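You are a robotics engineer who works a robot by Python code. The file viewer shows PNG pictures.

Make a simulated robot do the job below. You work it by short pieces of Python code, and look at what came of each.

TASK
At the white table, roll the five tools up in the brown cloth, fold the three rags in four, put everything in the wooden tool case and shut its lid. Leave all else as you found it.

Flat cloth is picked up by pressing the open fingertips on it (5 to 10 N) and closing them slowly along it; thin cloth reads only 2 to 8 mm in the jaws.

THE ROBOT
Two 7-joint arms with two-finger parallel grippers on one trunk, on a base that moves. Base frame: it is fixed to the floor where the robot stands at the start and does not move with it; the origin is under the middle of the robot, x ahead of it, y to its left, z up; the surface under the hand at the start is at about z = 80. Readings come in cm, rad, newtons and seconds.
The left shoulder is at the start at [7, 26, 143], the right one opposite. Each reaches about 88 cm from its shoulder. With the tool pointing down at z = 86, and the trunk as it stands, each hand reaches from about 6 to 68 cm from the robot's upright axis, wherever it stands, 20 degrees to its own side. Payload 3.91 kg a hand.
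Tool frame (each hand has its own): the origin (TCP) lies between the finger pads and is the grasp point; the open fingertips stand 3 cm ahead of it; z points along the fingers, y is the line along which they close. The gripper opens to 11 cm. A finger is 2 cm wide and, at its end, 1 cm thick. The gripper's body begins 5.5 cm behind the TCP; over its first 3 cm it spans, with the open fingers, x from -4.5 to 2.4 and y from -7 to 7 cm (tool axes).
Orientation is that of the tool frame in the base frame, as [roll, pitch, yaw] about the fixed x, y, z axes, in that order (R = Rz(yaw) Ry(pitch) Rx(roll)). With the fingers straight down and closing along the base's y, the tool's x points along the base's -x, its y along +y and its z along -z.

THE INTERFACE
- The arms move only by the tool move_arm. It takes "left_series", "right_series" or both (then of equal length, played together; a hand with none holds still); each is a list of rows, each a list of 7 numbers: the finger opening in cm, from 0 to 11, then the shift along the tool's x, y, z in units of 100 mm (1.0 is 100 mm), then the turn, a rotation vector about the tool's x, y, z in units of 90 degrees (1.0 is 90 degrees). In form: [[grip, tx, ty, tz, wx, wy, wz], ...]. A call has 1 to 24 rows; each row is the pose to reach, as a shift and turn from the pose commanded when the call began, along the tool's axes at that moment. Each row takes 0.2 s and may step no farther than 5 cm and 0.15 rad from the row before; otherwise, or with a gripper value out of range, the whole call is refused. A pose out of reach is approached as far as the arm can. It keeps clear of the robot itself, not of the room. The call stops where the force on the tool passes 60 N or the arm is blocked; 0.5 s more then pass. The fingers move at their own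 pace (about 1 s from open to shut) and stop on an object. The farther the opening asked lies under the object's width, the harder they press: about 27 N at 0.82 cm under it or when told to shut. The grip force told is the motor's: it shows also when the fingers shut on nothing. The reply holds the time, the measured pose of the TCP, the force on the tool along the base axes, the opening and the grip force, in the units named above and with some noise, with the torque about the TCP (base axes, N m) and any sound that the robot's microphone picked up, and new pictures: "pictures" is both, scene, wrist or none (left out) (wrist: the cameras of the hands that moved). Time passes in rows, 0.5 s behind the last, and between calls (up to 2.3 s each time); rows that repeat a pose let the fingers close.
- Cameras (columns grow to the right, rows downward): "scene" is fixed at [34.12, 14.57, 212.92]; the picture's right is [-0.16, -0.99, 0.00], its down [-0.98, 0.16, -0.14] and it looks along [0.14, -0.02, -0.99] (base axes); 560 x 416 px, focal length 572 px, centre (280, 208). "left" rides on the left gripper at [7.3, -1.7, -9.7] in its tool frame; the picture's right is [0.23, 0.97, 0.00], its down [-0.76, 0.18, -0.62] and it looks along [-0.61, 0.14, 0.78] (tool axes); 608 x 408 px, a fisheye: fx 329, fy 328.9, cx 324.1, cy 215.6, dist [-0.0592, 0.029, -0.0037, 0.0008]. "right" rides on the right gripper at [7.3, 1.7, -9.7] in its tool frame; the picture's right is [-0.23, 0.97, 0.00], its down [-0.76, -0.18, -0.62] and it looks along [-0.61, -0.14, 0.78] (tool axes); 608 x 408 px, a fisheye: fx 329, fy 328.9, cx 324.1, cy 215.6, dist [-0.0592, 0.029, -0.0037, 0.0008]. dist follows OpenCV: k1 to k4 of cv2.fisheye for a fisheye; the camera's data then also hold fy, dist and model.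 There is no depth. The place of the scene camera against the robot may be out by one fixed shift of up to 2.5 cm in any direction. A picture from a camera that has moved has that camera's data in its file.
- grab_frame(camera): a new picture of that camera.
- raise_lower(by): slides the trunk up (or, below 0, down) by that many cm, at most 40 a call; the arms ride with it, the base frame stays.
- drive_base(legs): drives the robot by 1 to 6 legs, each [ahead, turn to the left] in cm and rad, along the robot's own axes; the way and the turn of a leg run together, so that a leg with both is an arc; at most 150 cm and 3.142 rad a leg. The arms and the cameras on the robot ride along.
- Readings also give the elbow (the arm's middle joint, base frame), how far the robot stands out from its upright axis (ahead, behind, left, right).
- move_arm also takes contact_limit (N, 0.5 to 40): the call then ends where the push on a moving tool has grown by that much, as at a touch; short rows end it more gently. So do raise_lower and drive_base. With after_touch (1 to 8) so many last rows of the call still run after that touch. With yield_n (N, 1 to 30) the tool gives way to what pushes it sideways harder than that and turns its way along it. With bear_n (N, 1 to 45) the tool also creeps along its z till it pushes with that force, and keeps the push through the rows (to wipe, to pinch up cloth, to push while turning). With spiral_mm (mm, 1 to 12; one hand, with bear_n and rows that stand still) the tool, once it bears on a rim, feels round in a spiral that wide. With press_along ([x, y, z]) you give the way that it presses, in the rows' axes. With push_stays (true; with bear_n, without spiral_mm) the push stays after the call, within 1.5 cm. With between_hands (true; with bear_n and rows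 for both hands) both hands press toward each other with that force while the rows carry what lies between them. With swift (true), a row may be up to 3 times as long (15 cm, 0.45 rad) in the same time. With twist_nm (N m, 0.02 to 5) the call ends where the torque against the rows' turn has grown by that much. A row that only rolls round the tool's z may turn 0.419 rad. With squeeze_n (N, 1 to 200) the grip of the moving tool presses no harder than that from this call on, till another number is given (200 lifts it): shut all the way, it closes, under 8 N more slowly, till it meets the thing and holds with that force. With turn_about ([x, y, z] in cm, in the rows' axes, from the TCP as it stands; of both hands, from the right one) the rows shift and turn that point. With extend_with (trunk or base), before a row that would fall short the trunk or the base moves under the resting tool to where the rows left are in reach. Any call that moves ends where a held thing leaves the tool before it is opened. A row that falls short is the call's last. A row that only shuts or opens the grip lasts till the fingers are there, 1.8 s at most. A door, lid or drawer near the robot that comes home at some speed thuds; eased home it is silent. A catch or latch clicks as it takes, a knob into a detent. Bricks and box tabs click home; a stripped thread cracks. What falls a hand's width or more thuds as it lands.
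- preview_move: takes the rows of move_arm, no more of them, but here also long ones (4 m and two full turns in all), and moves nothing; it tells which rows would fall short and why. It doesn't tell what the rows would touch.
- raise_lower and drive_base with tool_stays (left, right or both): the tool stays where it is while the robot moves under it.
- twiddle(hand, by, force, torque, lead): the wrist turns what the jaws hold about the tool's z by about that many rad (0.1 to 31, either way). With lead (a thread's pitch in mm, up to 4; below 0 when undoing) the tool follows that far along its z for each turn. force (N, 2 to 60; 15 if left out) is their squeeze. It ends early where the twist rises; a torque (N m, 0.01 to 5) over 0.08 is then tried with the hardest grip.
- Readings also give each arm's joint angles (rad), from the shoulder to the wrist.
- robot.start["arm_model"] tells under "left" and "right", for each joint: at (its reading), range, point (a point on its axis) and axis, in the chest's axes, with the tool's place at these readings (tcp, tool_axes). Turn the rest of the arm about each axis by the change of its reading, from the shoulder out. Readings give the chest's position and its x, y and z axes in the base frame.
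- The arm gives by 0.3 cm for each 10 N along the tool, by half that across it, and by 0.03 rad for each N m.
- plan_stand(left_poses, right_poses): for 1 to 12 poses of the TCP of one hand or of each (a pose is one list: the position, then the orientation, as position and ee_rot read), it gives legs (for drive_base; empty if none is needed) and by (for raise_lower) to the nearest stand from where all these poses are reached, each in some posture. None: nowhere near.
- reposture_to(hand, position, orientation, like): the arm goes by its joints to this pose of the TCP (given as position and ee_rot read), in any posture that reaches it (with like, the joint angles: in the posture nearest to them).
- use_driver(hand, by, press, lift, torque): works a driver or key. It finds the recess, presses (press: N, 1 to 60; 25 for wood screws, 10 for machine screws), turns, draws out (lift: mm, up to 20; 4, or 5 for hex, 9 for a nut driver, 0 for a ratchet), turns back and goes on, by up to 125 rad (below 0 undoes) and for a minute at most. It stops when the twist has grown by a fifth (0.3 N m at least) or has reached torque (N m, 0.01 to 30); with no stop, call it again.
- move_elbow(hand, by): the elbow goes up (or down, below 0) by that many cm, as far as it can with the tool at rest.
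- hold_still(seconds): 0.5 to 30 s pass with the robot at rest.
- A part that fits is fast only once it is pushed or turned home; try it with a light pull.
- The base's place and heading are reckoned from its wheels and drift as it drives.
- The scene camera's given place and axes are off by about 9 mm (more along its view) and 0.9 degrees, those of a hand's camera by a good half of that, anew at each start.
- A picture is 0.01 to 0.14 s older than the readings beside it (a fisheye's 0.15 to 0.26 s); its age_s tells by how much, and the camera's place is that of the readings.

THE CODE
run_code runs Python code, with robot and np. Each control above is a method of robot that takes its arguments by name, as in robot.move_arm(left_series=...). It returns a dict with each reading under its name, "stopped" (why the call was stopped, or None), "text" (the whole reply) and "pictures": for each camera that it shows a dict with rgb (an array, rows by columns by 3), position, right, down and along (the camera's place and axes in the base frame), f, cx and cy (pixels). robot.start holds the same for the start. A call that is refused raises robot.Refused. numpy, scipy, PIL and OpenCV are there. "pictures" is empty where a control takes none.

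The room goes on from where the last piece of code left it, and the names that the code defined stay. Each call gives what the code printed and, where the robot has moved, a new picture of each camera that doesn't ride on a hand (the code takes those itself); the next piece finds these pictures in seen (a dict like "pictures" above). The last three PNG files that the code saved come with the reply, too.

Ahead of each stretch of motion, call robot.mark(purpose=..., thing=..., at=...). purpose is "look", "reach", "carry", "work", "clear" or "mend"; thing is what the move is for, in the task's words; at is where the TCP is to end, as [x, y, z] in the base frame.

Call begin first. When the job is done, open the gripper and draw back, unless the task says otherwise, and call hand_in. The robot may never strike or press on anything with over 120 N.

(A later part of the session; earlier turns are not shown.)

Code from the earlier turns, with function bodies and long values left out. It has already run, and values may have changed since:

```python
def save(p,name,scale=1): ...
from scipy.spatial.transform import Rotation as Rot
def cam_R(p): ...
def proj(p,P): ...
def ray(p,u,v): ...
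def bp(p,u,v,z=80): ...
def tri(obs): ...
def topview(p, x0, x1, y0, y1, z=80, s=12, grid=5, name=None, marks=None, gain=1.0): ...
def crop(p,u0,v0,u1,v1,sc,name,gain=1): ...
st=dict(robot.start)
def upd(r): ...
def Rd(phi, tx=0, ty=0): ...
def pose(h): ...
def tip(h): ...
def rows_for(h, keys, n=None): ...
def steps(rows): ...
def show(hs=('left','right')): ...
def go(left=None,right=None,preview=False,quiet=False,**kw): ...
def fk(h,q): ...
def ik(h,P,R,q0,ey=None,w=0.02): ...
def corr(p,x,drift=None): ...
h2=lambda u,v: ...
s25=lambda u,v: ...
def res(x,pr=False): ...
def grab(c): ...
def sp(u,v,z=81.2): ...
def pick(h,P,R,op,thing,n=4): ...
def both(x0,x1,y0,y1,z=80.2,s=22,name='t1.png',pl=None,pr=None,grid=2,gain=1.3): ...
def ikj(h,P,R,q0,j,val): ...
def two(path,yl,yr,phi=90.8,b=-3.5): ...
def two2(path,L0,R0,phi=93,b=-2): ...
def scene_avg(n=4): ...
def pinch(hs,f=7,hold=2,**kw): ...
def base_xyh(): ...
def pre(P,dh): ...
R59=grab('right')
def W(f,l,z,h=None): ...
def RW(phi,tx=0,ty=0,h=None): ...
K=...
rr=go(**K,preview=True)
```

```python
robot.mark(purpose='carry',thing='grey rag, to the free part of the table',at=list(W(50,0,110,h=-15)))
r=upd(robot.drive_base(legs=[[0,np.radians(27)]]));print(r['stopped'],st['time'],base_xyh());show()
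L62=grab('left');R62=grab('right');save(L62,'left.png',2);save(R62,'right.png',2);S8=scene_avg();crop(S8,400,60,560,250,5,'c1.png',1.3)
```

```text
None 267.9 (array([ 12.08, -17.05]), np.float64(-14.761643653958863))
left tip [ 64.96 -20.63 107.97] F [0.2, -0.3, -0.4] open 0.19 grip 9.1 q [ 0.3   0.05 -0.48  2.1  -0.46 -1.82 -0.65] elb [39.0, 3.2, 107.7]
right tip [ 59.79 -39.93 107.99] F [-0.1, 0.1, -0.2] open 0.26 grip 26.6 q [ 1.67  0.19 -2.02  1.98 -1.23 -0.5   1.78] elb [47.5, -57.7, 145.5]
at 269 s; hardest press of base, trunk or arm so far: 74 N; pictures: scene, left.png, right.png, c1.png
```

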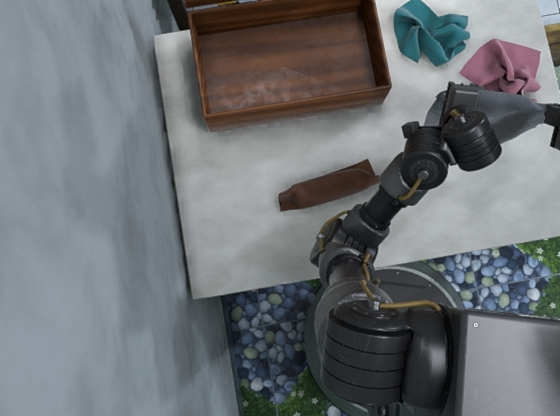

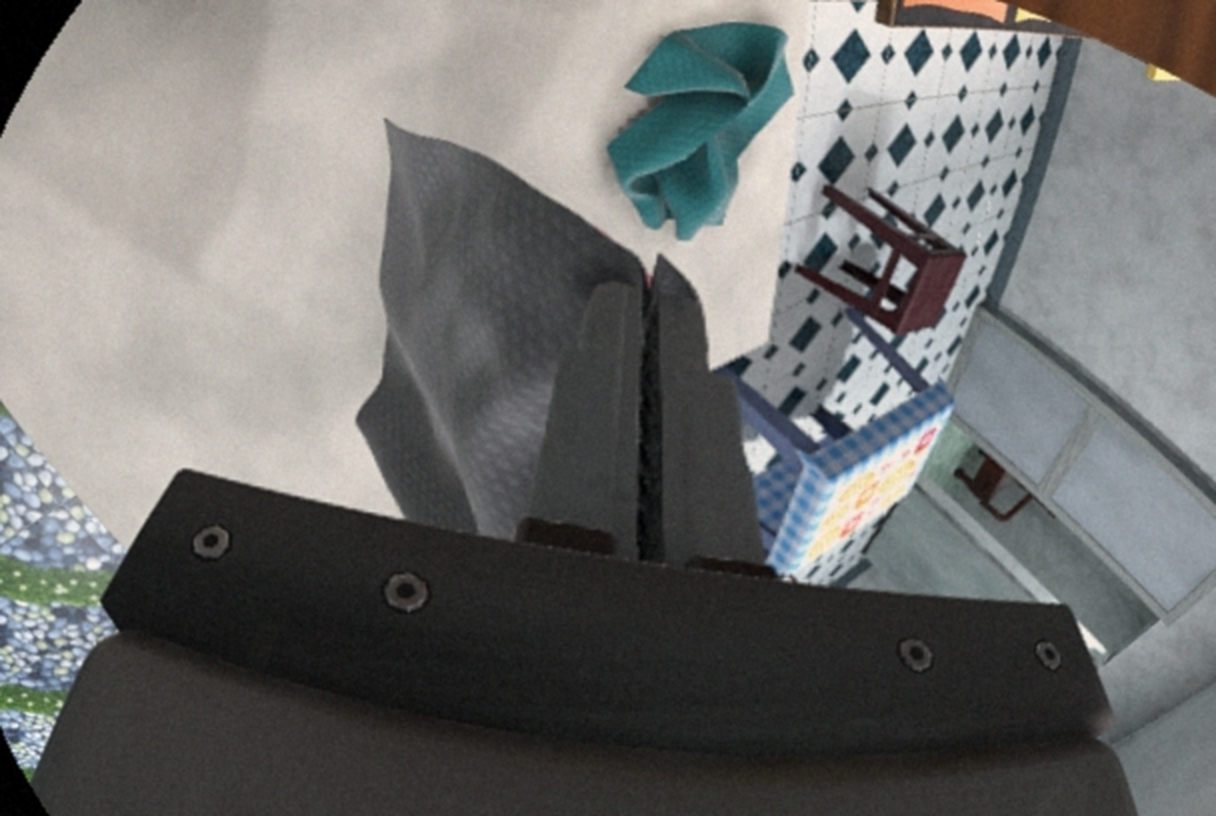

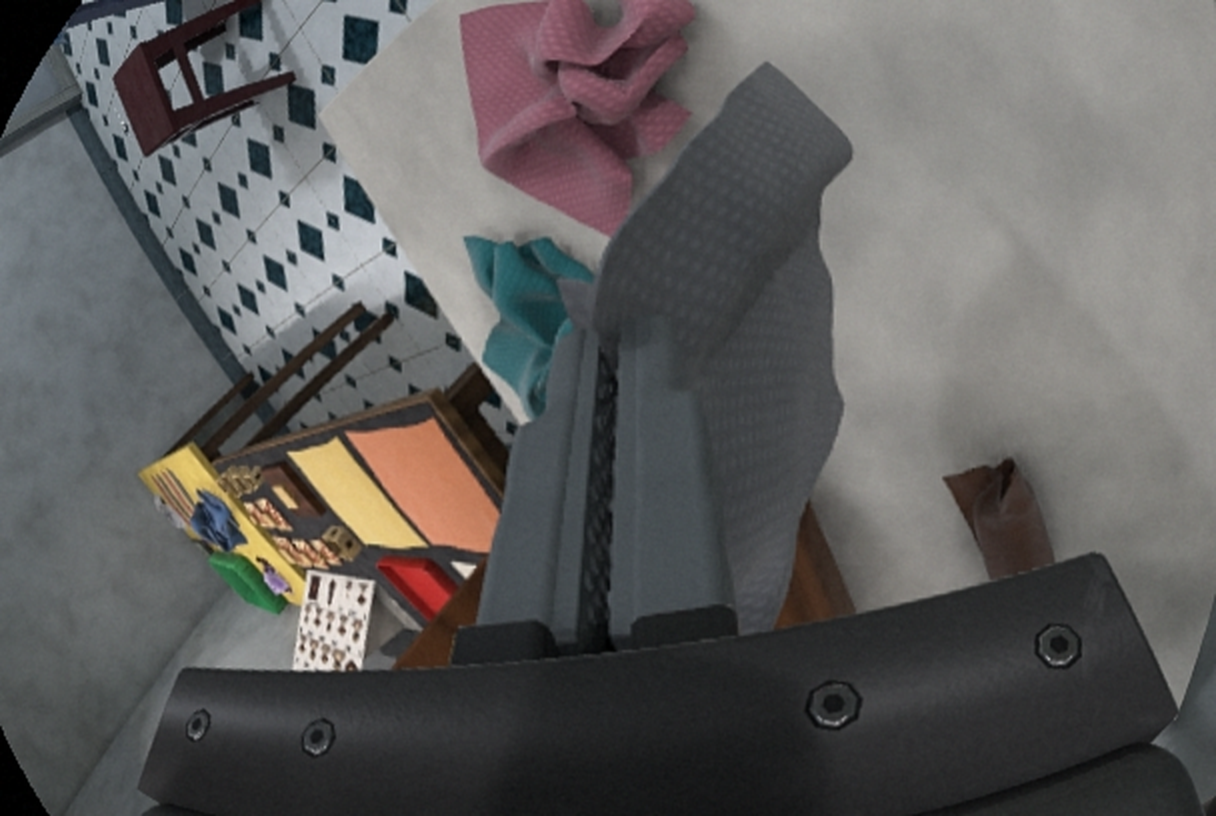

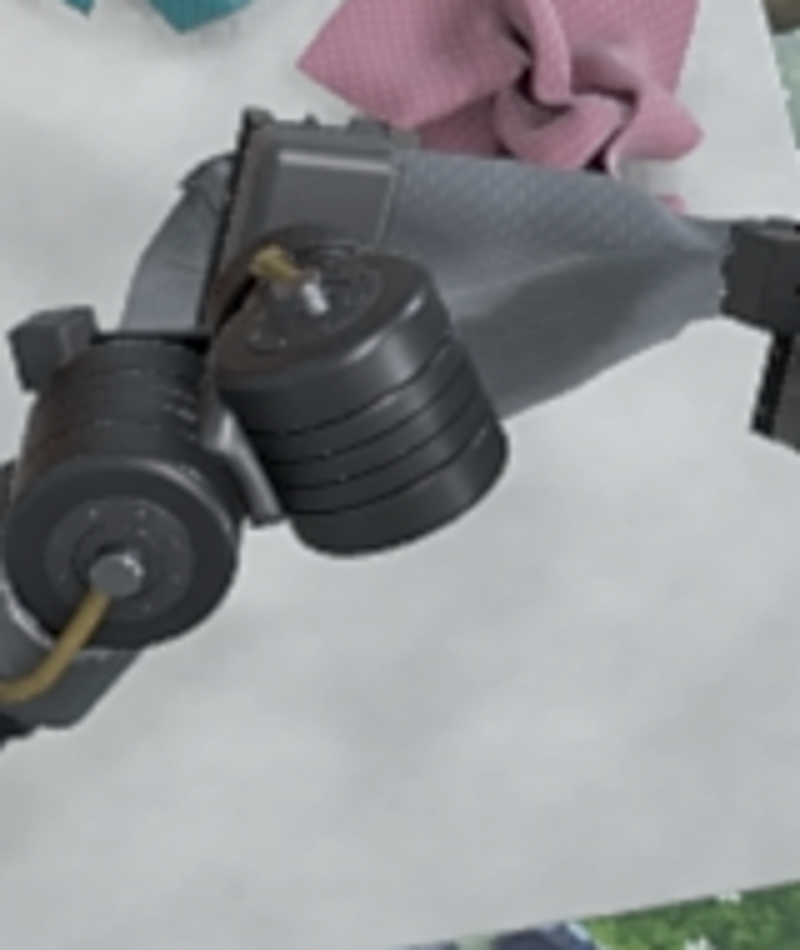

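```python
def lay(path,yl,yr,kr=0.7):
    return dict(left=[(t,[x,yl,z],Rd(90,a),0) for t,x,z,a in path],right=[(t,[x,yr,z],Rd(270,a*kr),0) for t,x,z,a in path])
K=lay([(5,66.5,105.5,34),(8,63.5,101.3,28),(12,57,95.8,20),(16,50,91.7,12),(19,45,90,8)],-18.2,-39.2)
rr=go(**K,preview=True)
```

```text
19 rows [(np.float64(2.13), np.float64(0.068)), (np.float64(2.16), np.float64(0.068))] left hand would fall short: row 2, 3, 4, 5, 6, 7, 8, 9, 10, 11, 12, 13, 14, 15, 16, 17, 18, 19 (row 2: the arm would meet the robot's body; short by 0.4 cm and 0.035 rad; another posture of the arm reaches the last pose; with extend_with the robot looks for a place from which the rows are in reach)
at 269 s; hardest press of base, trunk or arm so far: 74 N; pictures: scene
```

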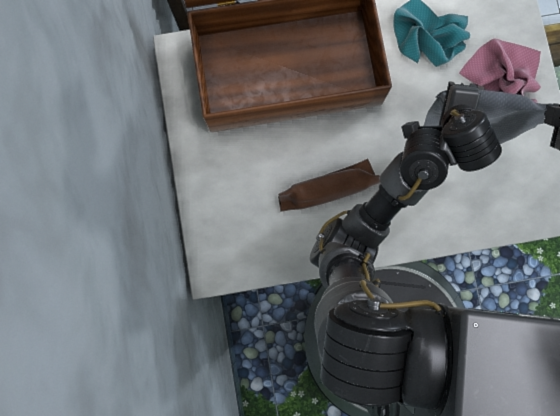

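```python
def lay(path,yl,yr,kr=0.6):
    return dict(left=[(t,[x,yl,z],RW(90+p,a),0) for t,x,z,a,p in path],right=[(t,[x,yr,z],Rd(270,a*kr),0) for t,x,z,a,p in path])
K=lay([(5,66.5,105.5,36,0),(8,63.5,101.3,32,3),(12,57,95.8,26,6),(16,50,91.7,20,9),(19,45,90,16,10)],-18.2,-39.2)
rr=go(**K,preview=True)
if 'every' in rr['text']:
    robot.mark(purpose='work',thing='grey rag, first fold',at=[44.3,-28.7,93])
    r=go(**K)
    L63=grab('left');R63=grab('right');save(L63,'left.png',1.5);save(R63,'right.png',1.5);both(36,72,-48,-10,pl=L63,pr=R63,z=80.3,gain=1.3,s=20)
```

```text
19 rows [(np.float64(2.15), np.float64(0.036)), (np.float64(2.18), np.float64(0.069))] every row is in reach
t 273.0 19 rows; stopped: None ["left joints allow a turn about the tool's z of: [3.142, -3.491]", "right joints allow a turn about the tool's z of: [1.745, -4.363]", 'hardest press of base, trunk or arm so far: 74 N', 'stops so far: 1'] wall 13s
left tip [ 44.95 -18.2   90.05] F [-0.1, -1.0, 0.0] open 0.19 grip 9.0 q [ 0.    0.23 -0.83  2.04 -0.42 -1.7  -0.13] elb [29.2, 11.9, 105.59]
right tip [ 44.96 -39.17  90.06] F [-0.2, 1.1, 0.1] open 0.26 grip 27.1 q [ 1.29  0.26 -2.19  1.96 -0.97 -0.66  1.36] elb [44.5, -60.0, 131.0]
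at 273 s; hardest press of base, trunk or arm so far: 74 N; pictures: scene, left.png, right.png, t1.png
```

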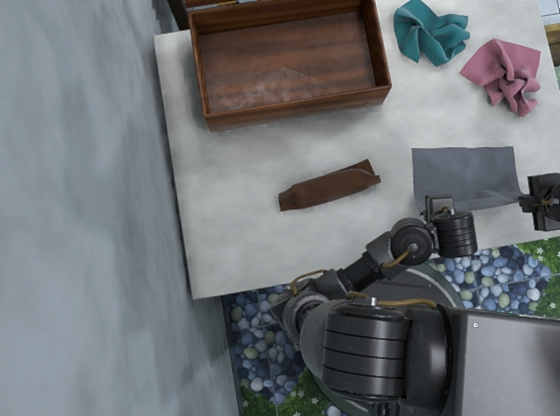

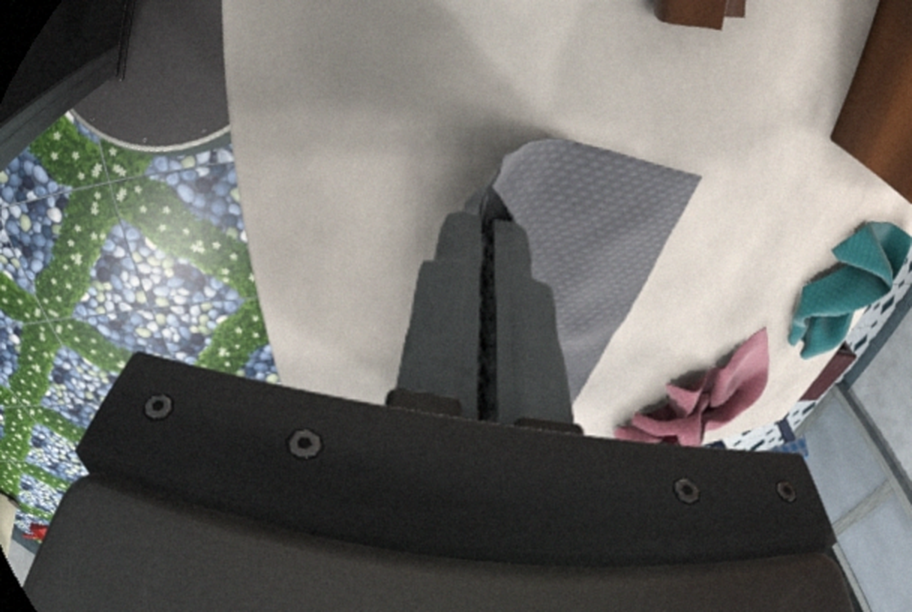

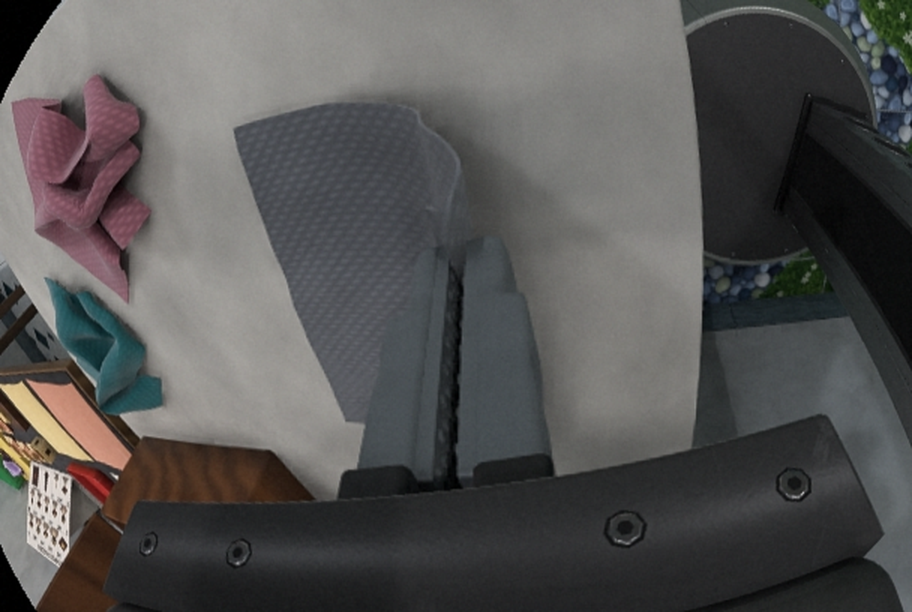

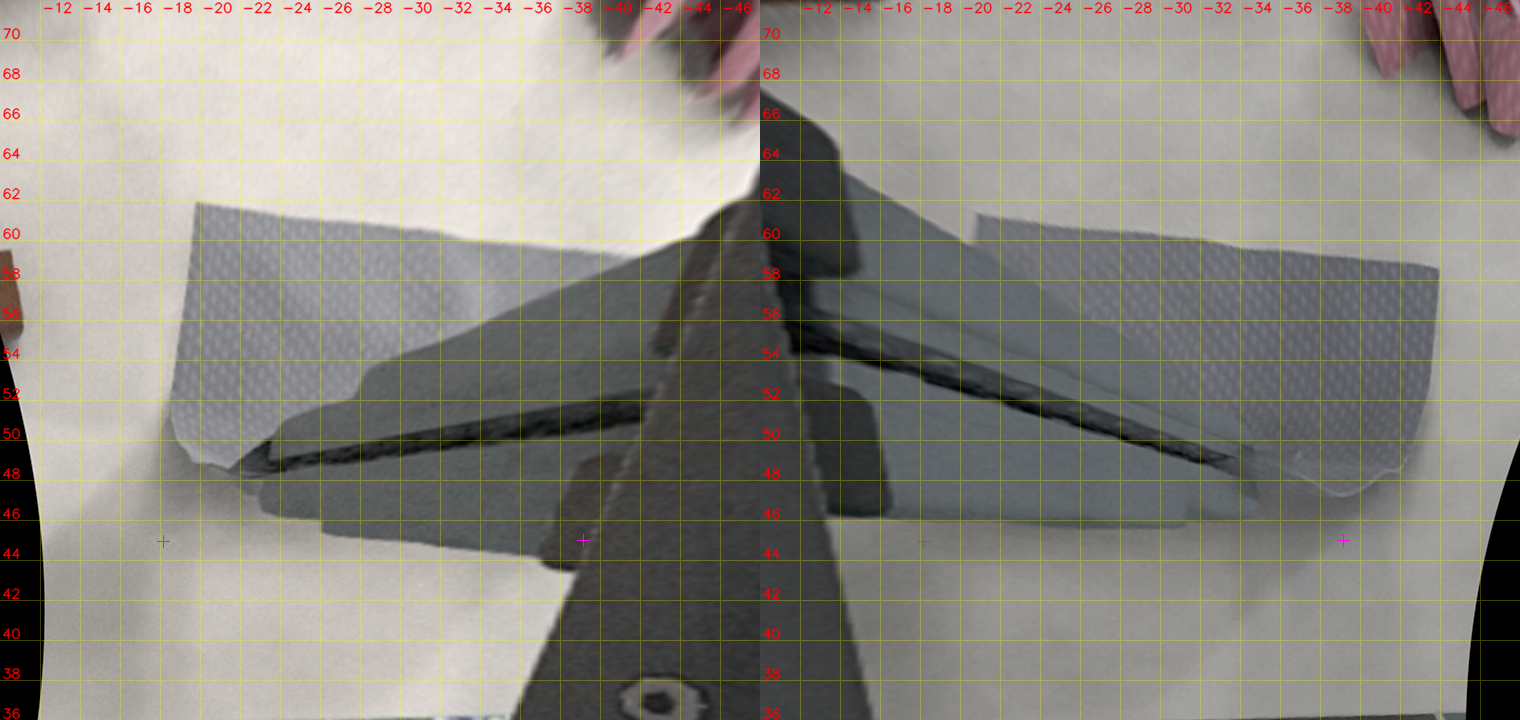

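```python
K=dict(left=[(4,[50,-19,89.5],RW(98,12),0),(8,[55,-20.2,86.6],RW(98,7),0),(12,[58.7,-20.9,81.9],Rd(83,0),0)],right=[(4,[48.3,-40,88.6],Rd(267,6),0),(8,[52,-41,85.6],Rd(264,3),0),(12,[54.4,-41.6,81.9],Rd(263,0),0)])
rr=go(**K,preview=True)
if 'every' in rr['text']:
    robot.mark(purpose='work',thing='grey rag, first fold',at=[56.5,-31.2,84.9])
    r=go(**K)
    L64=grab('left');R64=grab('right');save(L64,'left.png',1.5);save(R64,'right.png',1.5);both(40,68,-48,-14,pl=L64,pr=R64,z=80.5,gain=1.3,s=23)
```

```text
12 rows [(np.float64(1.86), np.float64(0.037)), (np.float64(1.35), np.float64(0.022))] every row is in reach
t 276.1 12 rows; stopped: None ["left joints allow a turn about the tool's z of: [4.538, -1.92]", "right joints allow a turn about the tool's z of: [5.061, -4.189]", 'hardest press of base, trunk or arm so far: 74 N', 'stops so far: 1'] wall 9s
left tip [ 58.73 -20.82  81.87] F [-0.7, -1.4, 0.1] open 0.19 grip 9.2 q [ 0.24 -0.09 -0.35  1.31 -0.4  -1.56 -0.67] elb [35.8, -0.8, 107.3]
right tip [ 54.49 -41.54  81.91] F [0.2, 1.5, 0.5] open 0.26 grip 26.7 q [ 1.18  0.16 -2.17  1.27 -0.84 -0.19  1.02] elb [44.5, -56.0, 127.3]
at 276 s; hardest press of base, trunk or arm so far: 74 N; pictures: scene, left.png, right.png, t1.png
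```

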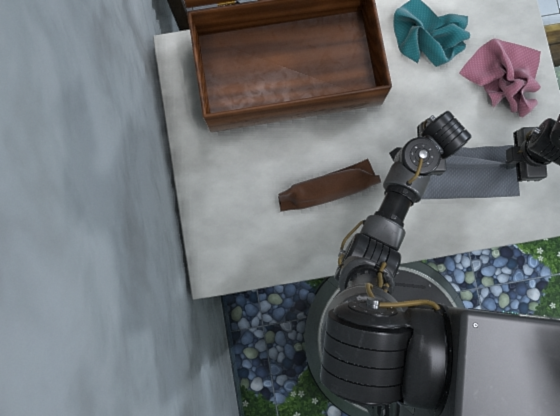

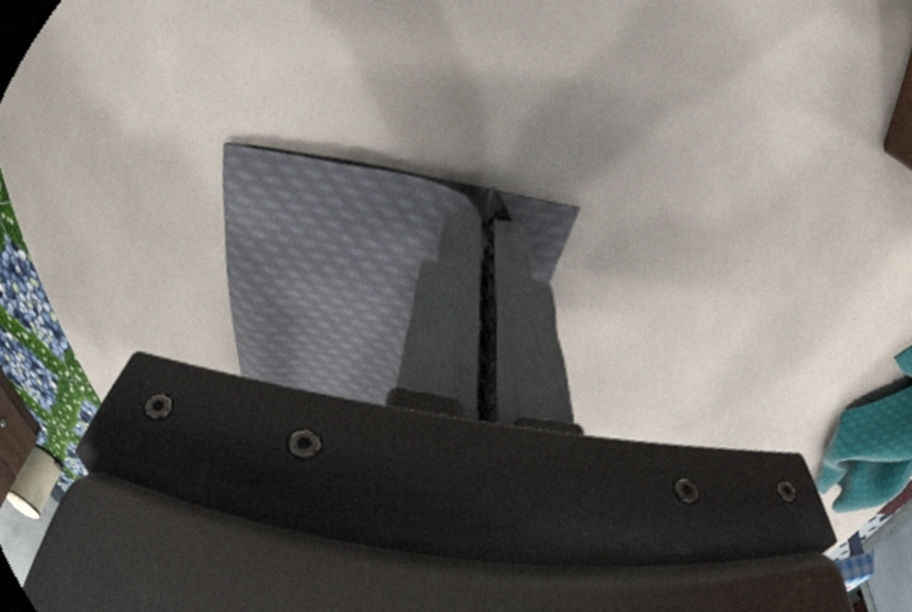

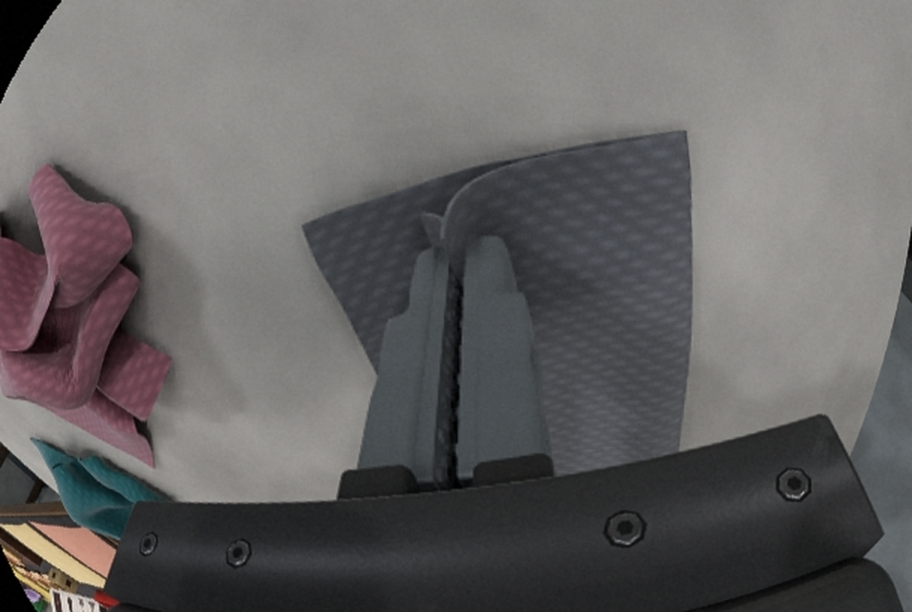

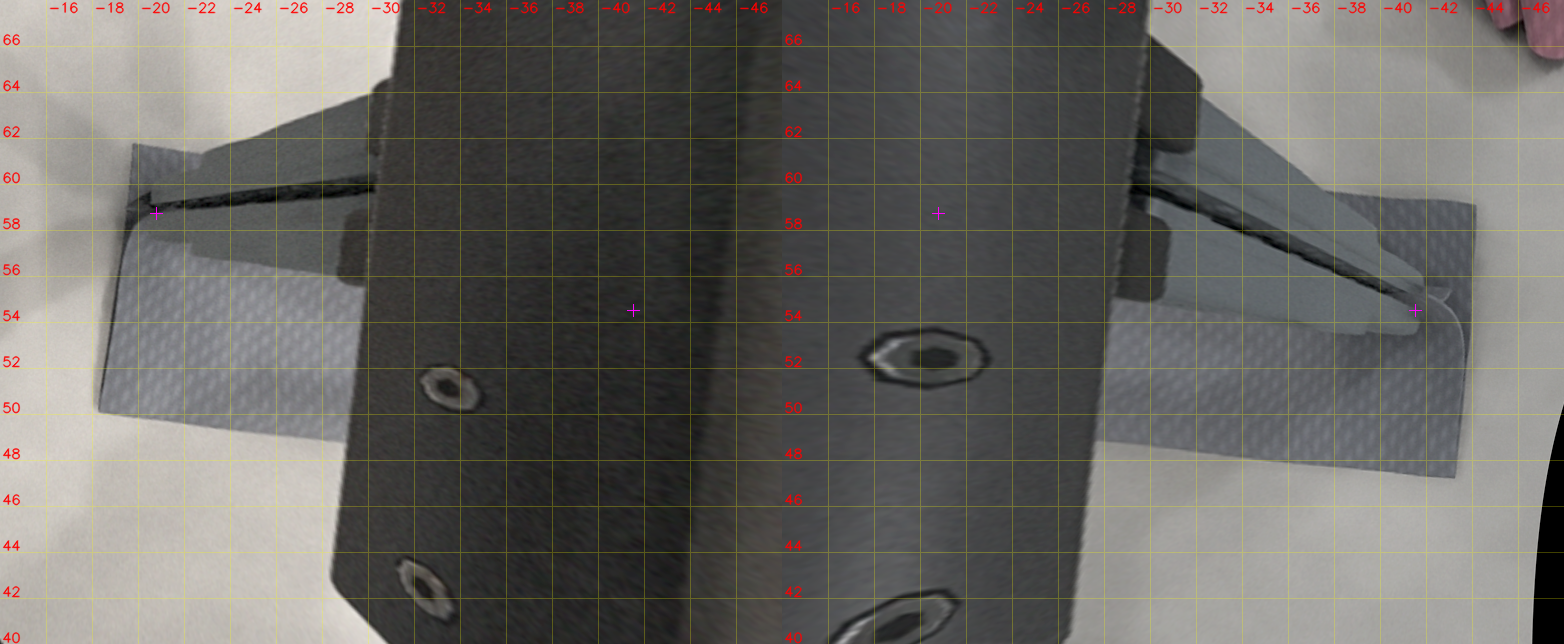

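```python
robot.mark(purpose='clear',thing='grey rag',at=[57,-31,91])
r=go(left=[(1,[59.2,-20.9,81.7],None,1.5),(3,[60.2,-21.0,81.9],None,3.5),(8,[58,-19,88],None,4.4)],right=[(1,[55.0,-41.6,81.7],None,1.5),(3,[56.4,-41.8,81.9],None,4.4),(8,[55,-42.5,88],None,4.4)])
L65=grab('left');R65=grab('right');save(L65,'left.png',1.5);save(R65,'right.png',1.5);S9=scene_avg();topview(S9,40,68,-48,-14,z=80.5,s=26,grid=2,name='t1.png',gain=1.3)
```

```text
t 278.2 8 rows; stopped: None ["left joints allow a turn about the tool's z of: [0.175, -0.349]", "right joints allow a turn about the tool's z of: [2.094, -4.363]", 'hardest press of base, trunk or arm so far: 74 N', 'stops so far: 1'] wall 3s
left tip [ 58.02 -18.97  88.01] F [-0.2, 0.0, -0.5] open 4.27 grip 0.1 q [ 0.17 -0.14 -0.22  1.57 -0.45 -1.8  -0.74] elb [33.1, -1.8, 106.7]
right tip [ 54.98 -42.54  87.96] F [-0.1, -0.2, 0.2] open 4.42 grip 0.0 q [ 1.31  0.22 -2.13  1.46 -0.92 -0.19  1.1 ] elb [45.3, -58.7, 131.8]
at 278 s; hardest press of base, trunk or arm so far: 74 N; pictures: scene, left.png, right.png, t1.png
```

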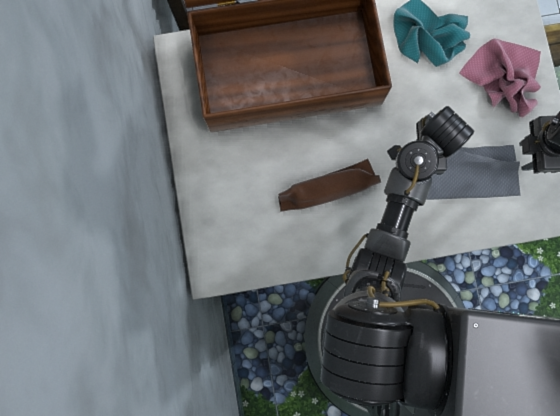

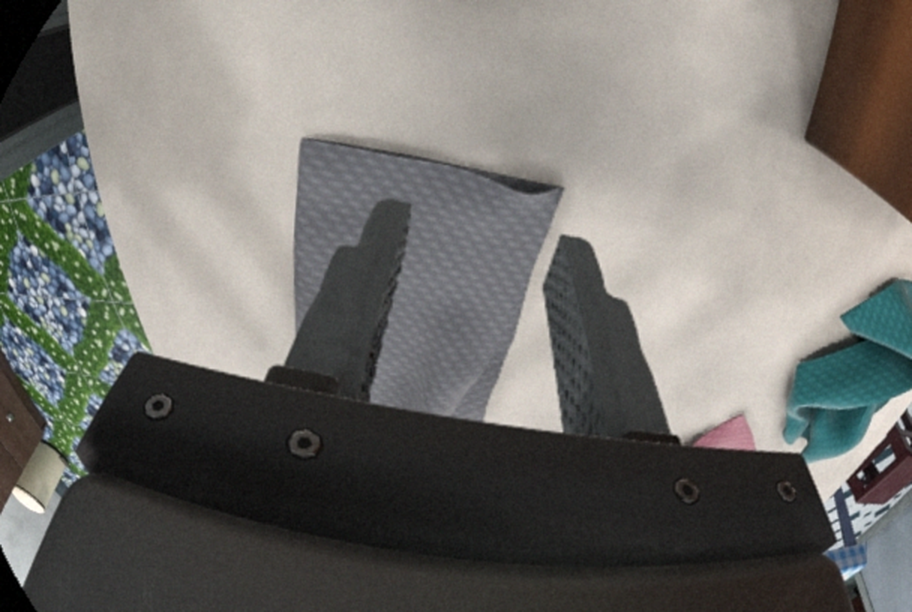

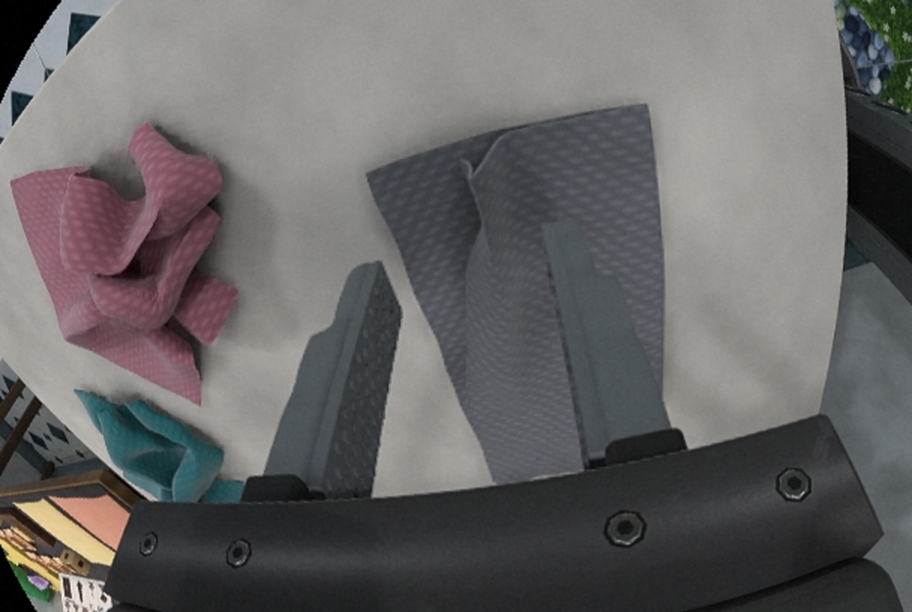

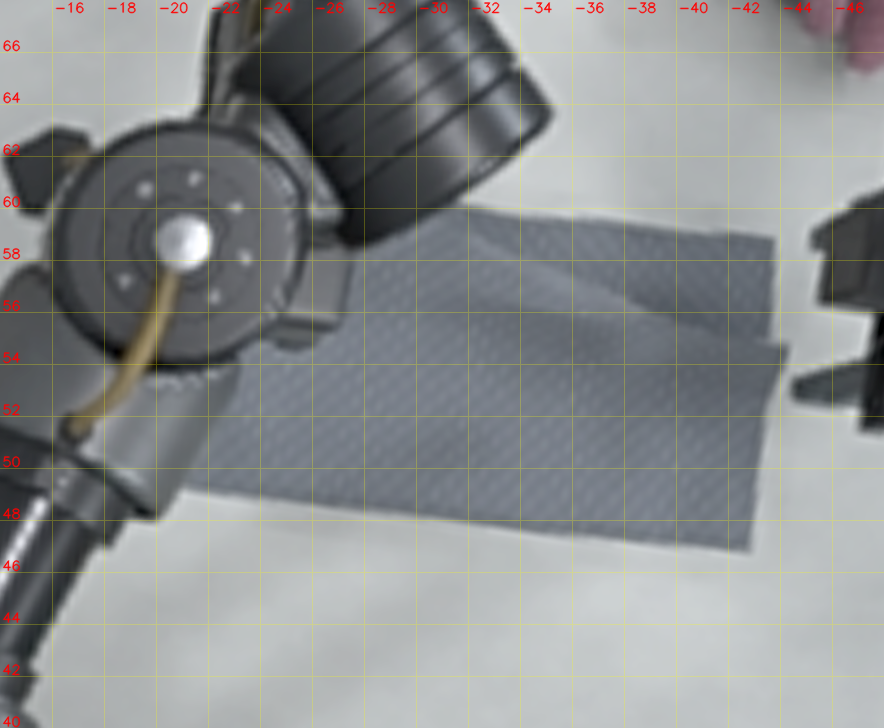

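```python
crop(R65,235,60,385,230,6,'c1.png',1.6)
topview(R65,44,62,-48,-26,z=82.3,s=40,grid=2,name='t1.png',gain=1.6)
for a,b in[((473/1.5,178/1.5),(54.7,-44.3)),((462/1.5,158/1.5),(54.7,-44.3))]:
    Pq=proj(S9,[b[0],b[1],80.5])[0];print(tri([(R65,)+a,(S9,Pq[0],Pq[1])]))
```

```text
(array([ 54.46569389, -43.24753699,  82.88434893]), [np.float64(0.14), np.float64(0.14)])
(array([ 54.68756035, -43.75782468,  81.74201052]), [np.float64(0.18), np.float64(0.18)])
at 278 s; hardest press of base, trunk or arm so far: 74 N; pictures: c1.png, t1.png
```

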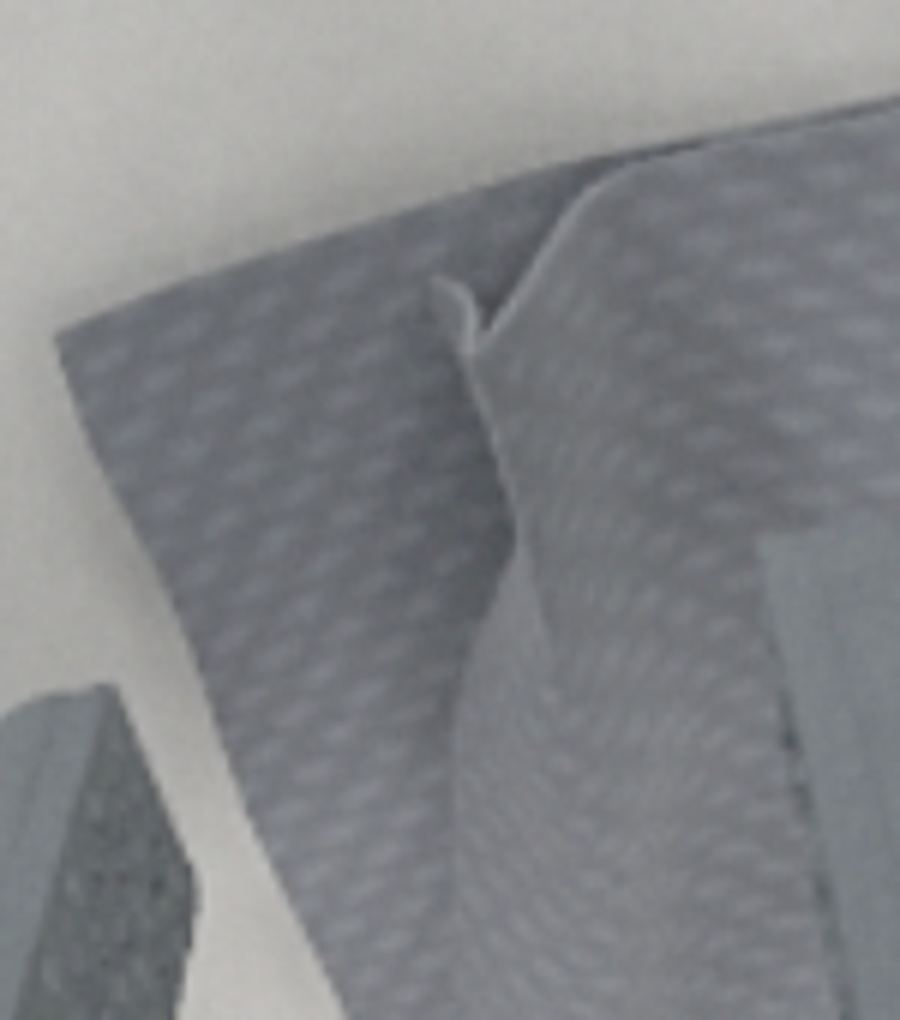

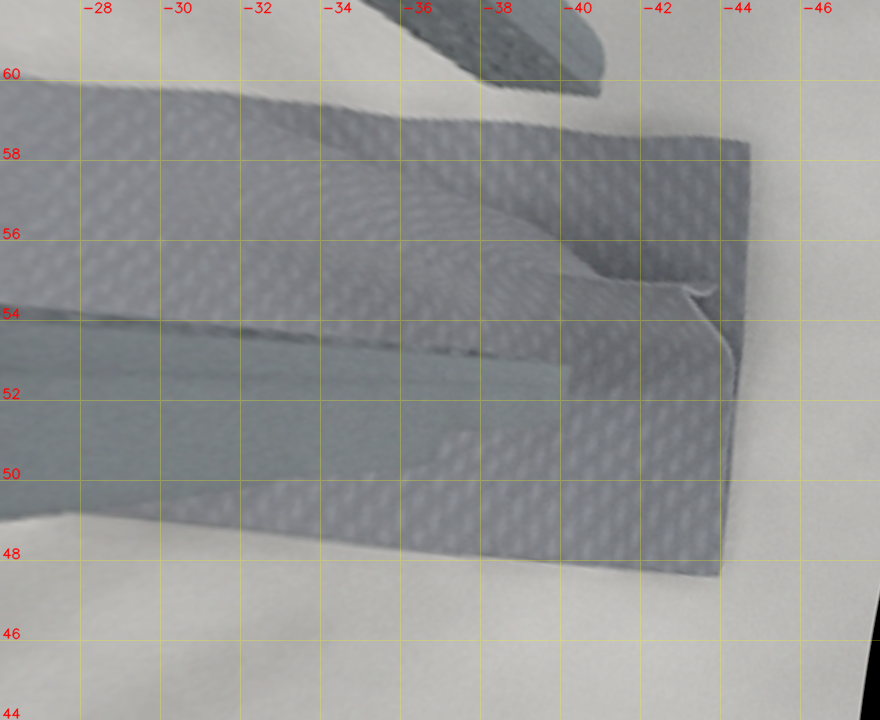

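```python
robot.mark(purpose='work',thing='grey rag, smoothing the corner',at=[55.5,-42.9,83.3])
r=go(right=[(3,[54.4,-42.9,84.2],Rd(263),2.6),(6,[54.4,-42.9,81.9],None,2.6),(7,None,None,0),(8,None,None,0)])
R66=grab('right');crop(R66,215,80,395,240,5,'c1.png',1.6)
r=go(right=[(4,[55.4,-43.0,80.4],None,0)])
R67=grab('right');crop(R67,215,80,395,240,5,'c2.png',1.6)
```

```text
t 280.7 8 rows; stopped: None ["right joints allow a turn about the tool's z of: [5.236, -4.189]", 'hardest press of base, trunk or arm so far: 74 N', 'stops so far: 1'] wall 2s
right tip [ 54.39 -42.92  81.89] F [-0.3, -0.1, 0.1] open 0.26 grip 26.5 q [ 1.19  0.18 -2.16  1.26 -0.85 -0.18  1.  ] elb [44.3, -56.8, 127.3]
t 281.9 4 rows; stopped: None ["right joints allow a turn about the tool's z of: [4.887, -4.189]", 'hardest press of base, trunk or arm so far: 74 N', 'stops so far: 1'] wall 3s
right tip [ 55.41 -42.97  80.42] F [-0.3, 0.1, 0.7] open 0.26 grip 27.0 q [ 1.14  0.16 -2.12  1.15 -0.85 -0.16  0.92] elb [43.9, -55.8, 125.8]
at 282 s; hardest press of base, trunk or arm so far: 74 N; pictures: scene, c1.png, c2.png
```

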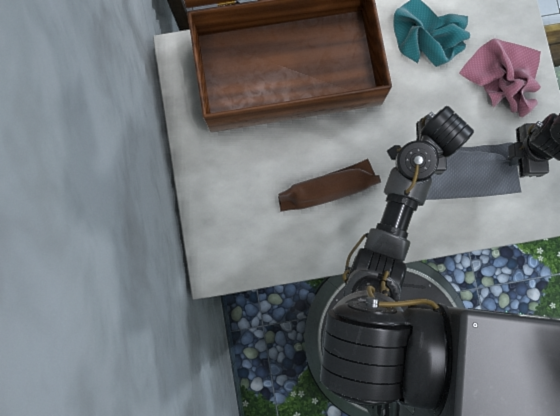

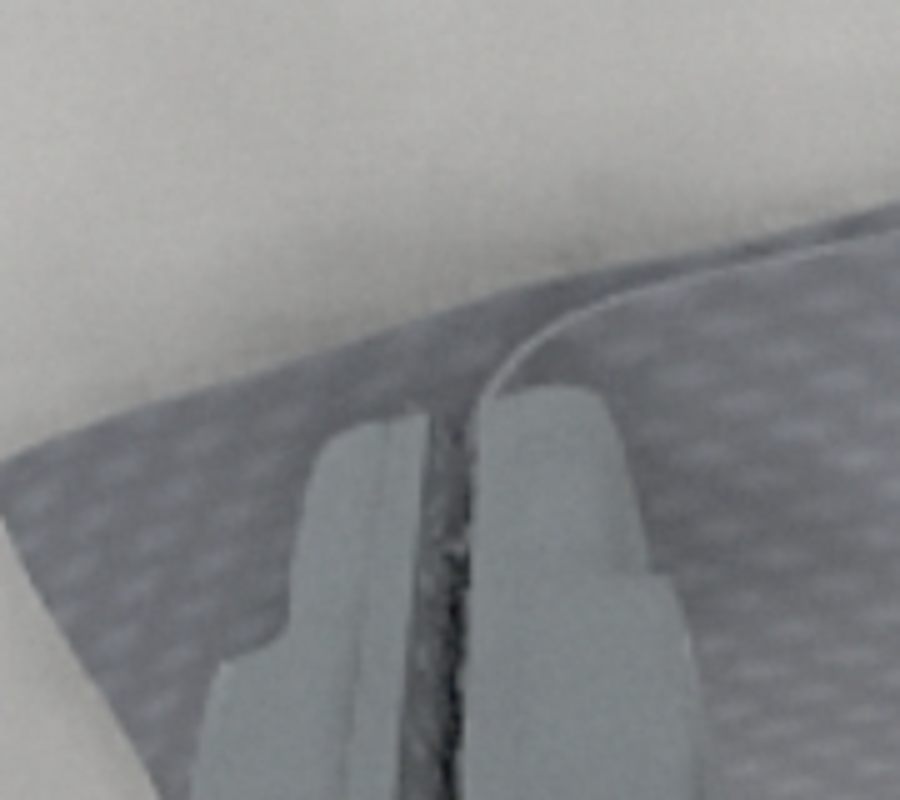

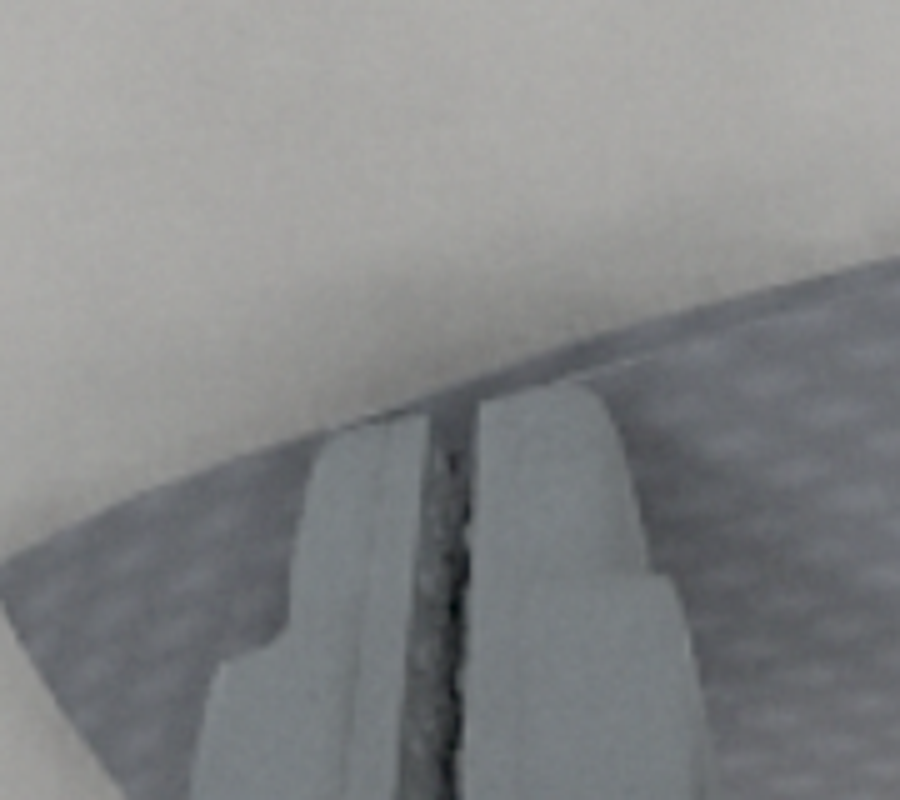

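```python
r=go(right=[(1,[55.4,-43.0,80.2],None,0),(2,[55.9,-43.06,80.2],None,1.3),(4,[56.4,-43.12,80.2],None,2.3),(6,[56.9,-43.18,80.2],None,3.3)])
R68=grab('right');crop(R68,215,80,395,240,5,'c1.png',1.6)
```

```text
t 283.4 6 rows; stopped: None ["right joints allow a turn about the tool's z of: [4.887, -4.189]", 'hardest press of base, trunk or arm so far: 74 N', 'stops so far: 1'] wall 4s
right tip [ 56.8  -43.13  80.3 ] F [-1.1, 0.2, 3.4] open 3.26 grip 0.1 q [ 1.14  0.13 -2.12  1.07 -0.85 -0.11  0.89] elb [44.2, -54.8, 125.6]
at 283 s; hardest press of base, trunk or arm so far: 74 N; pictures: scene, c1.png
```

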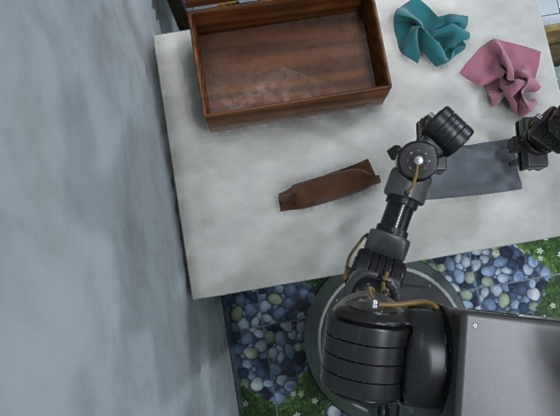

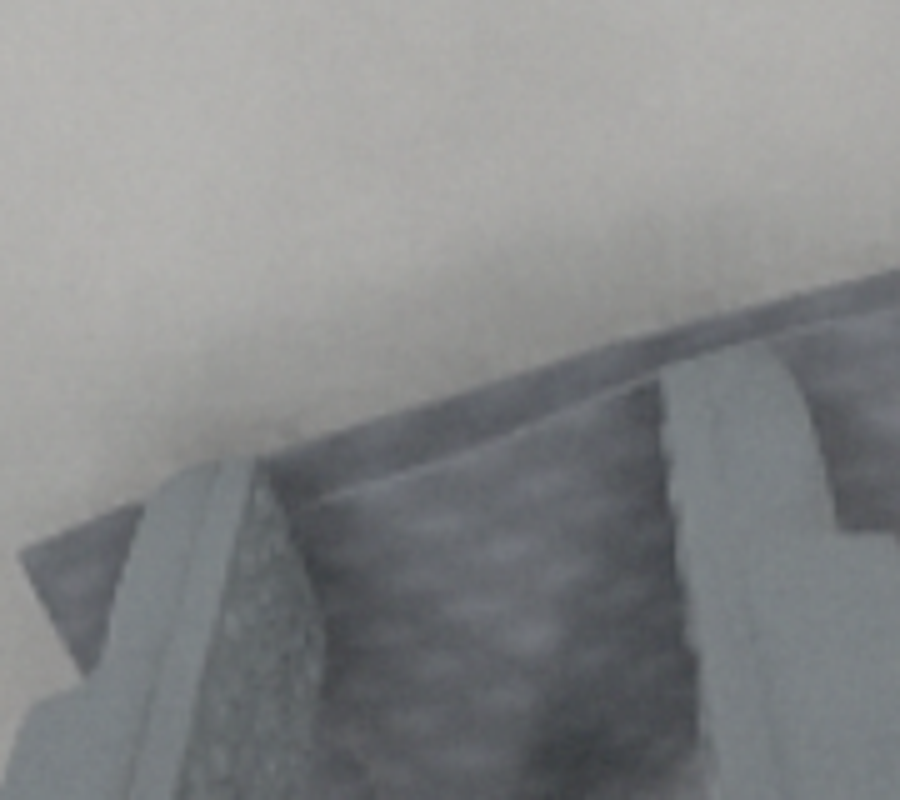

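```python
dh=-10
K=dict(left=[(14,pre([55,-31,87],dh),Rd(-3-dh),6)],right=[(3,[56.8,-43.1,83.5],None,3.3),(14,pre([62,-55,93],dh),Rd(265-dh),4.4)])
print(K['left'][0][1],K['right'][1][1])
rr=go(**K,preview=True)
if 'every' in rr['text']:
    robot.mark(purpose='reach',thing='grey rag, middle of the strip',at=[55,-31,90])
    r=go(**K)
    r=upd(robot.drive_base(legs=[[0,np.radians(dh)]]));print(r['stopped'],st['time'],base_xyh());show()
    L69=grab('left');R69=grab('right');save(L69,'left.png',1.5);save(R69,'right.png',1.5);both(42,68,-48,-14,pl=L69,pr=R69,z=80.4,gain=1.3,s=23)
```

```text
[ 56.78536148 -23.32677514  87.        ] [ 67.84657202 -45.74662397  93.        ]
14 rows [(np.float64(0.42), np.float64(0.119)), (np.float64(1.73), np.float64(0.027))] every row is in reach
t 286.9 14 rows; stopped: None ["left joints allow a turn about the tool's z of: [0.0, -6.283]", "right joints allow a turn about the tool's z of: [5.76, -3.84]", 'hardest press of base, trunk or arm so far: 74 N', 'stops so far: 1'] wall 3s
left tip [ 56.82 -23.33  87.04] F [-0.2, 0.5, -0.2] open 6.03 grip 0.0 q [ 0.21 -0.15 -0.35  1.48 -0.4  -1.74 -1.99] elb [34.1, -2.9, 107.2]
right tip [ 67.87 -45.8   92.98] F [-0.4, -0.1, 0.0] open 4.29 grip 0.0 q [ 1.38  0.05 -2.13  0.87 -1.    0.2   0.59] elb [48.1, -52.6, 134.2]
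None 288.5 (array([ 12.  , -17.15]), np.float64(-24.922400333979752))
left tip [ 54.91 -31.27  87.02] F [-0.7, -0.3, -0.3] open 6.03 grip 0.1 q [ 0.21 -0.15 -0.36  1.47 -0.4  -1.74 -1.99] elb [36.2, -7.0, 107.21]
right tip [ 61.82 -55.27  92.98] F [-0.2, 0.2, 0.0] open 4.29 grip 0.1 q [ 1.38  0.05 -2.13  0.87 -1.    0.19  0.59] elb [41.3, -58.4, 134.2]
at 288 s; hardest press of base, trunk or arm so far: 74 N; pictures: scene, left.png, right.png, t1.png
```

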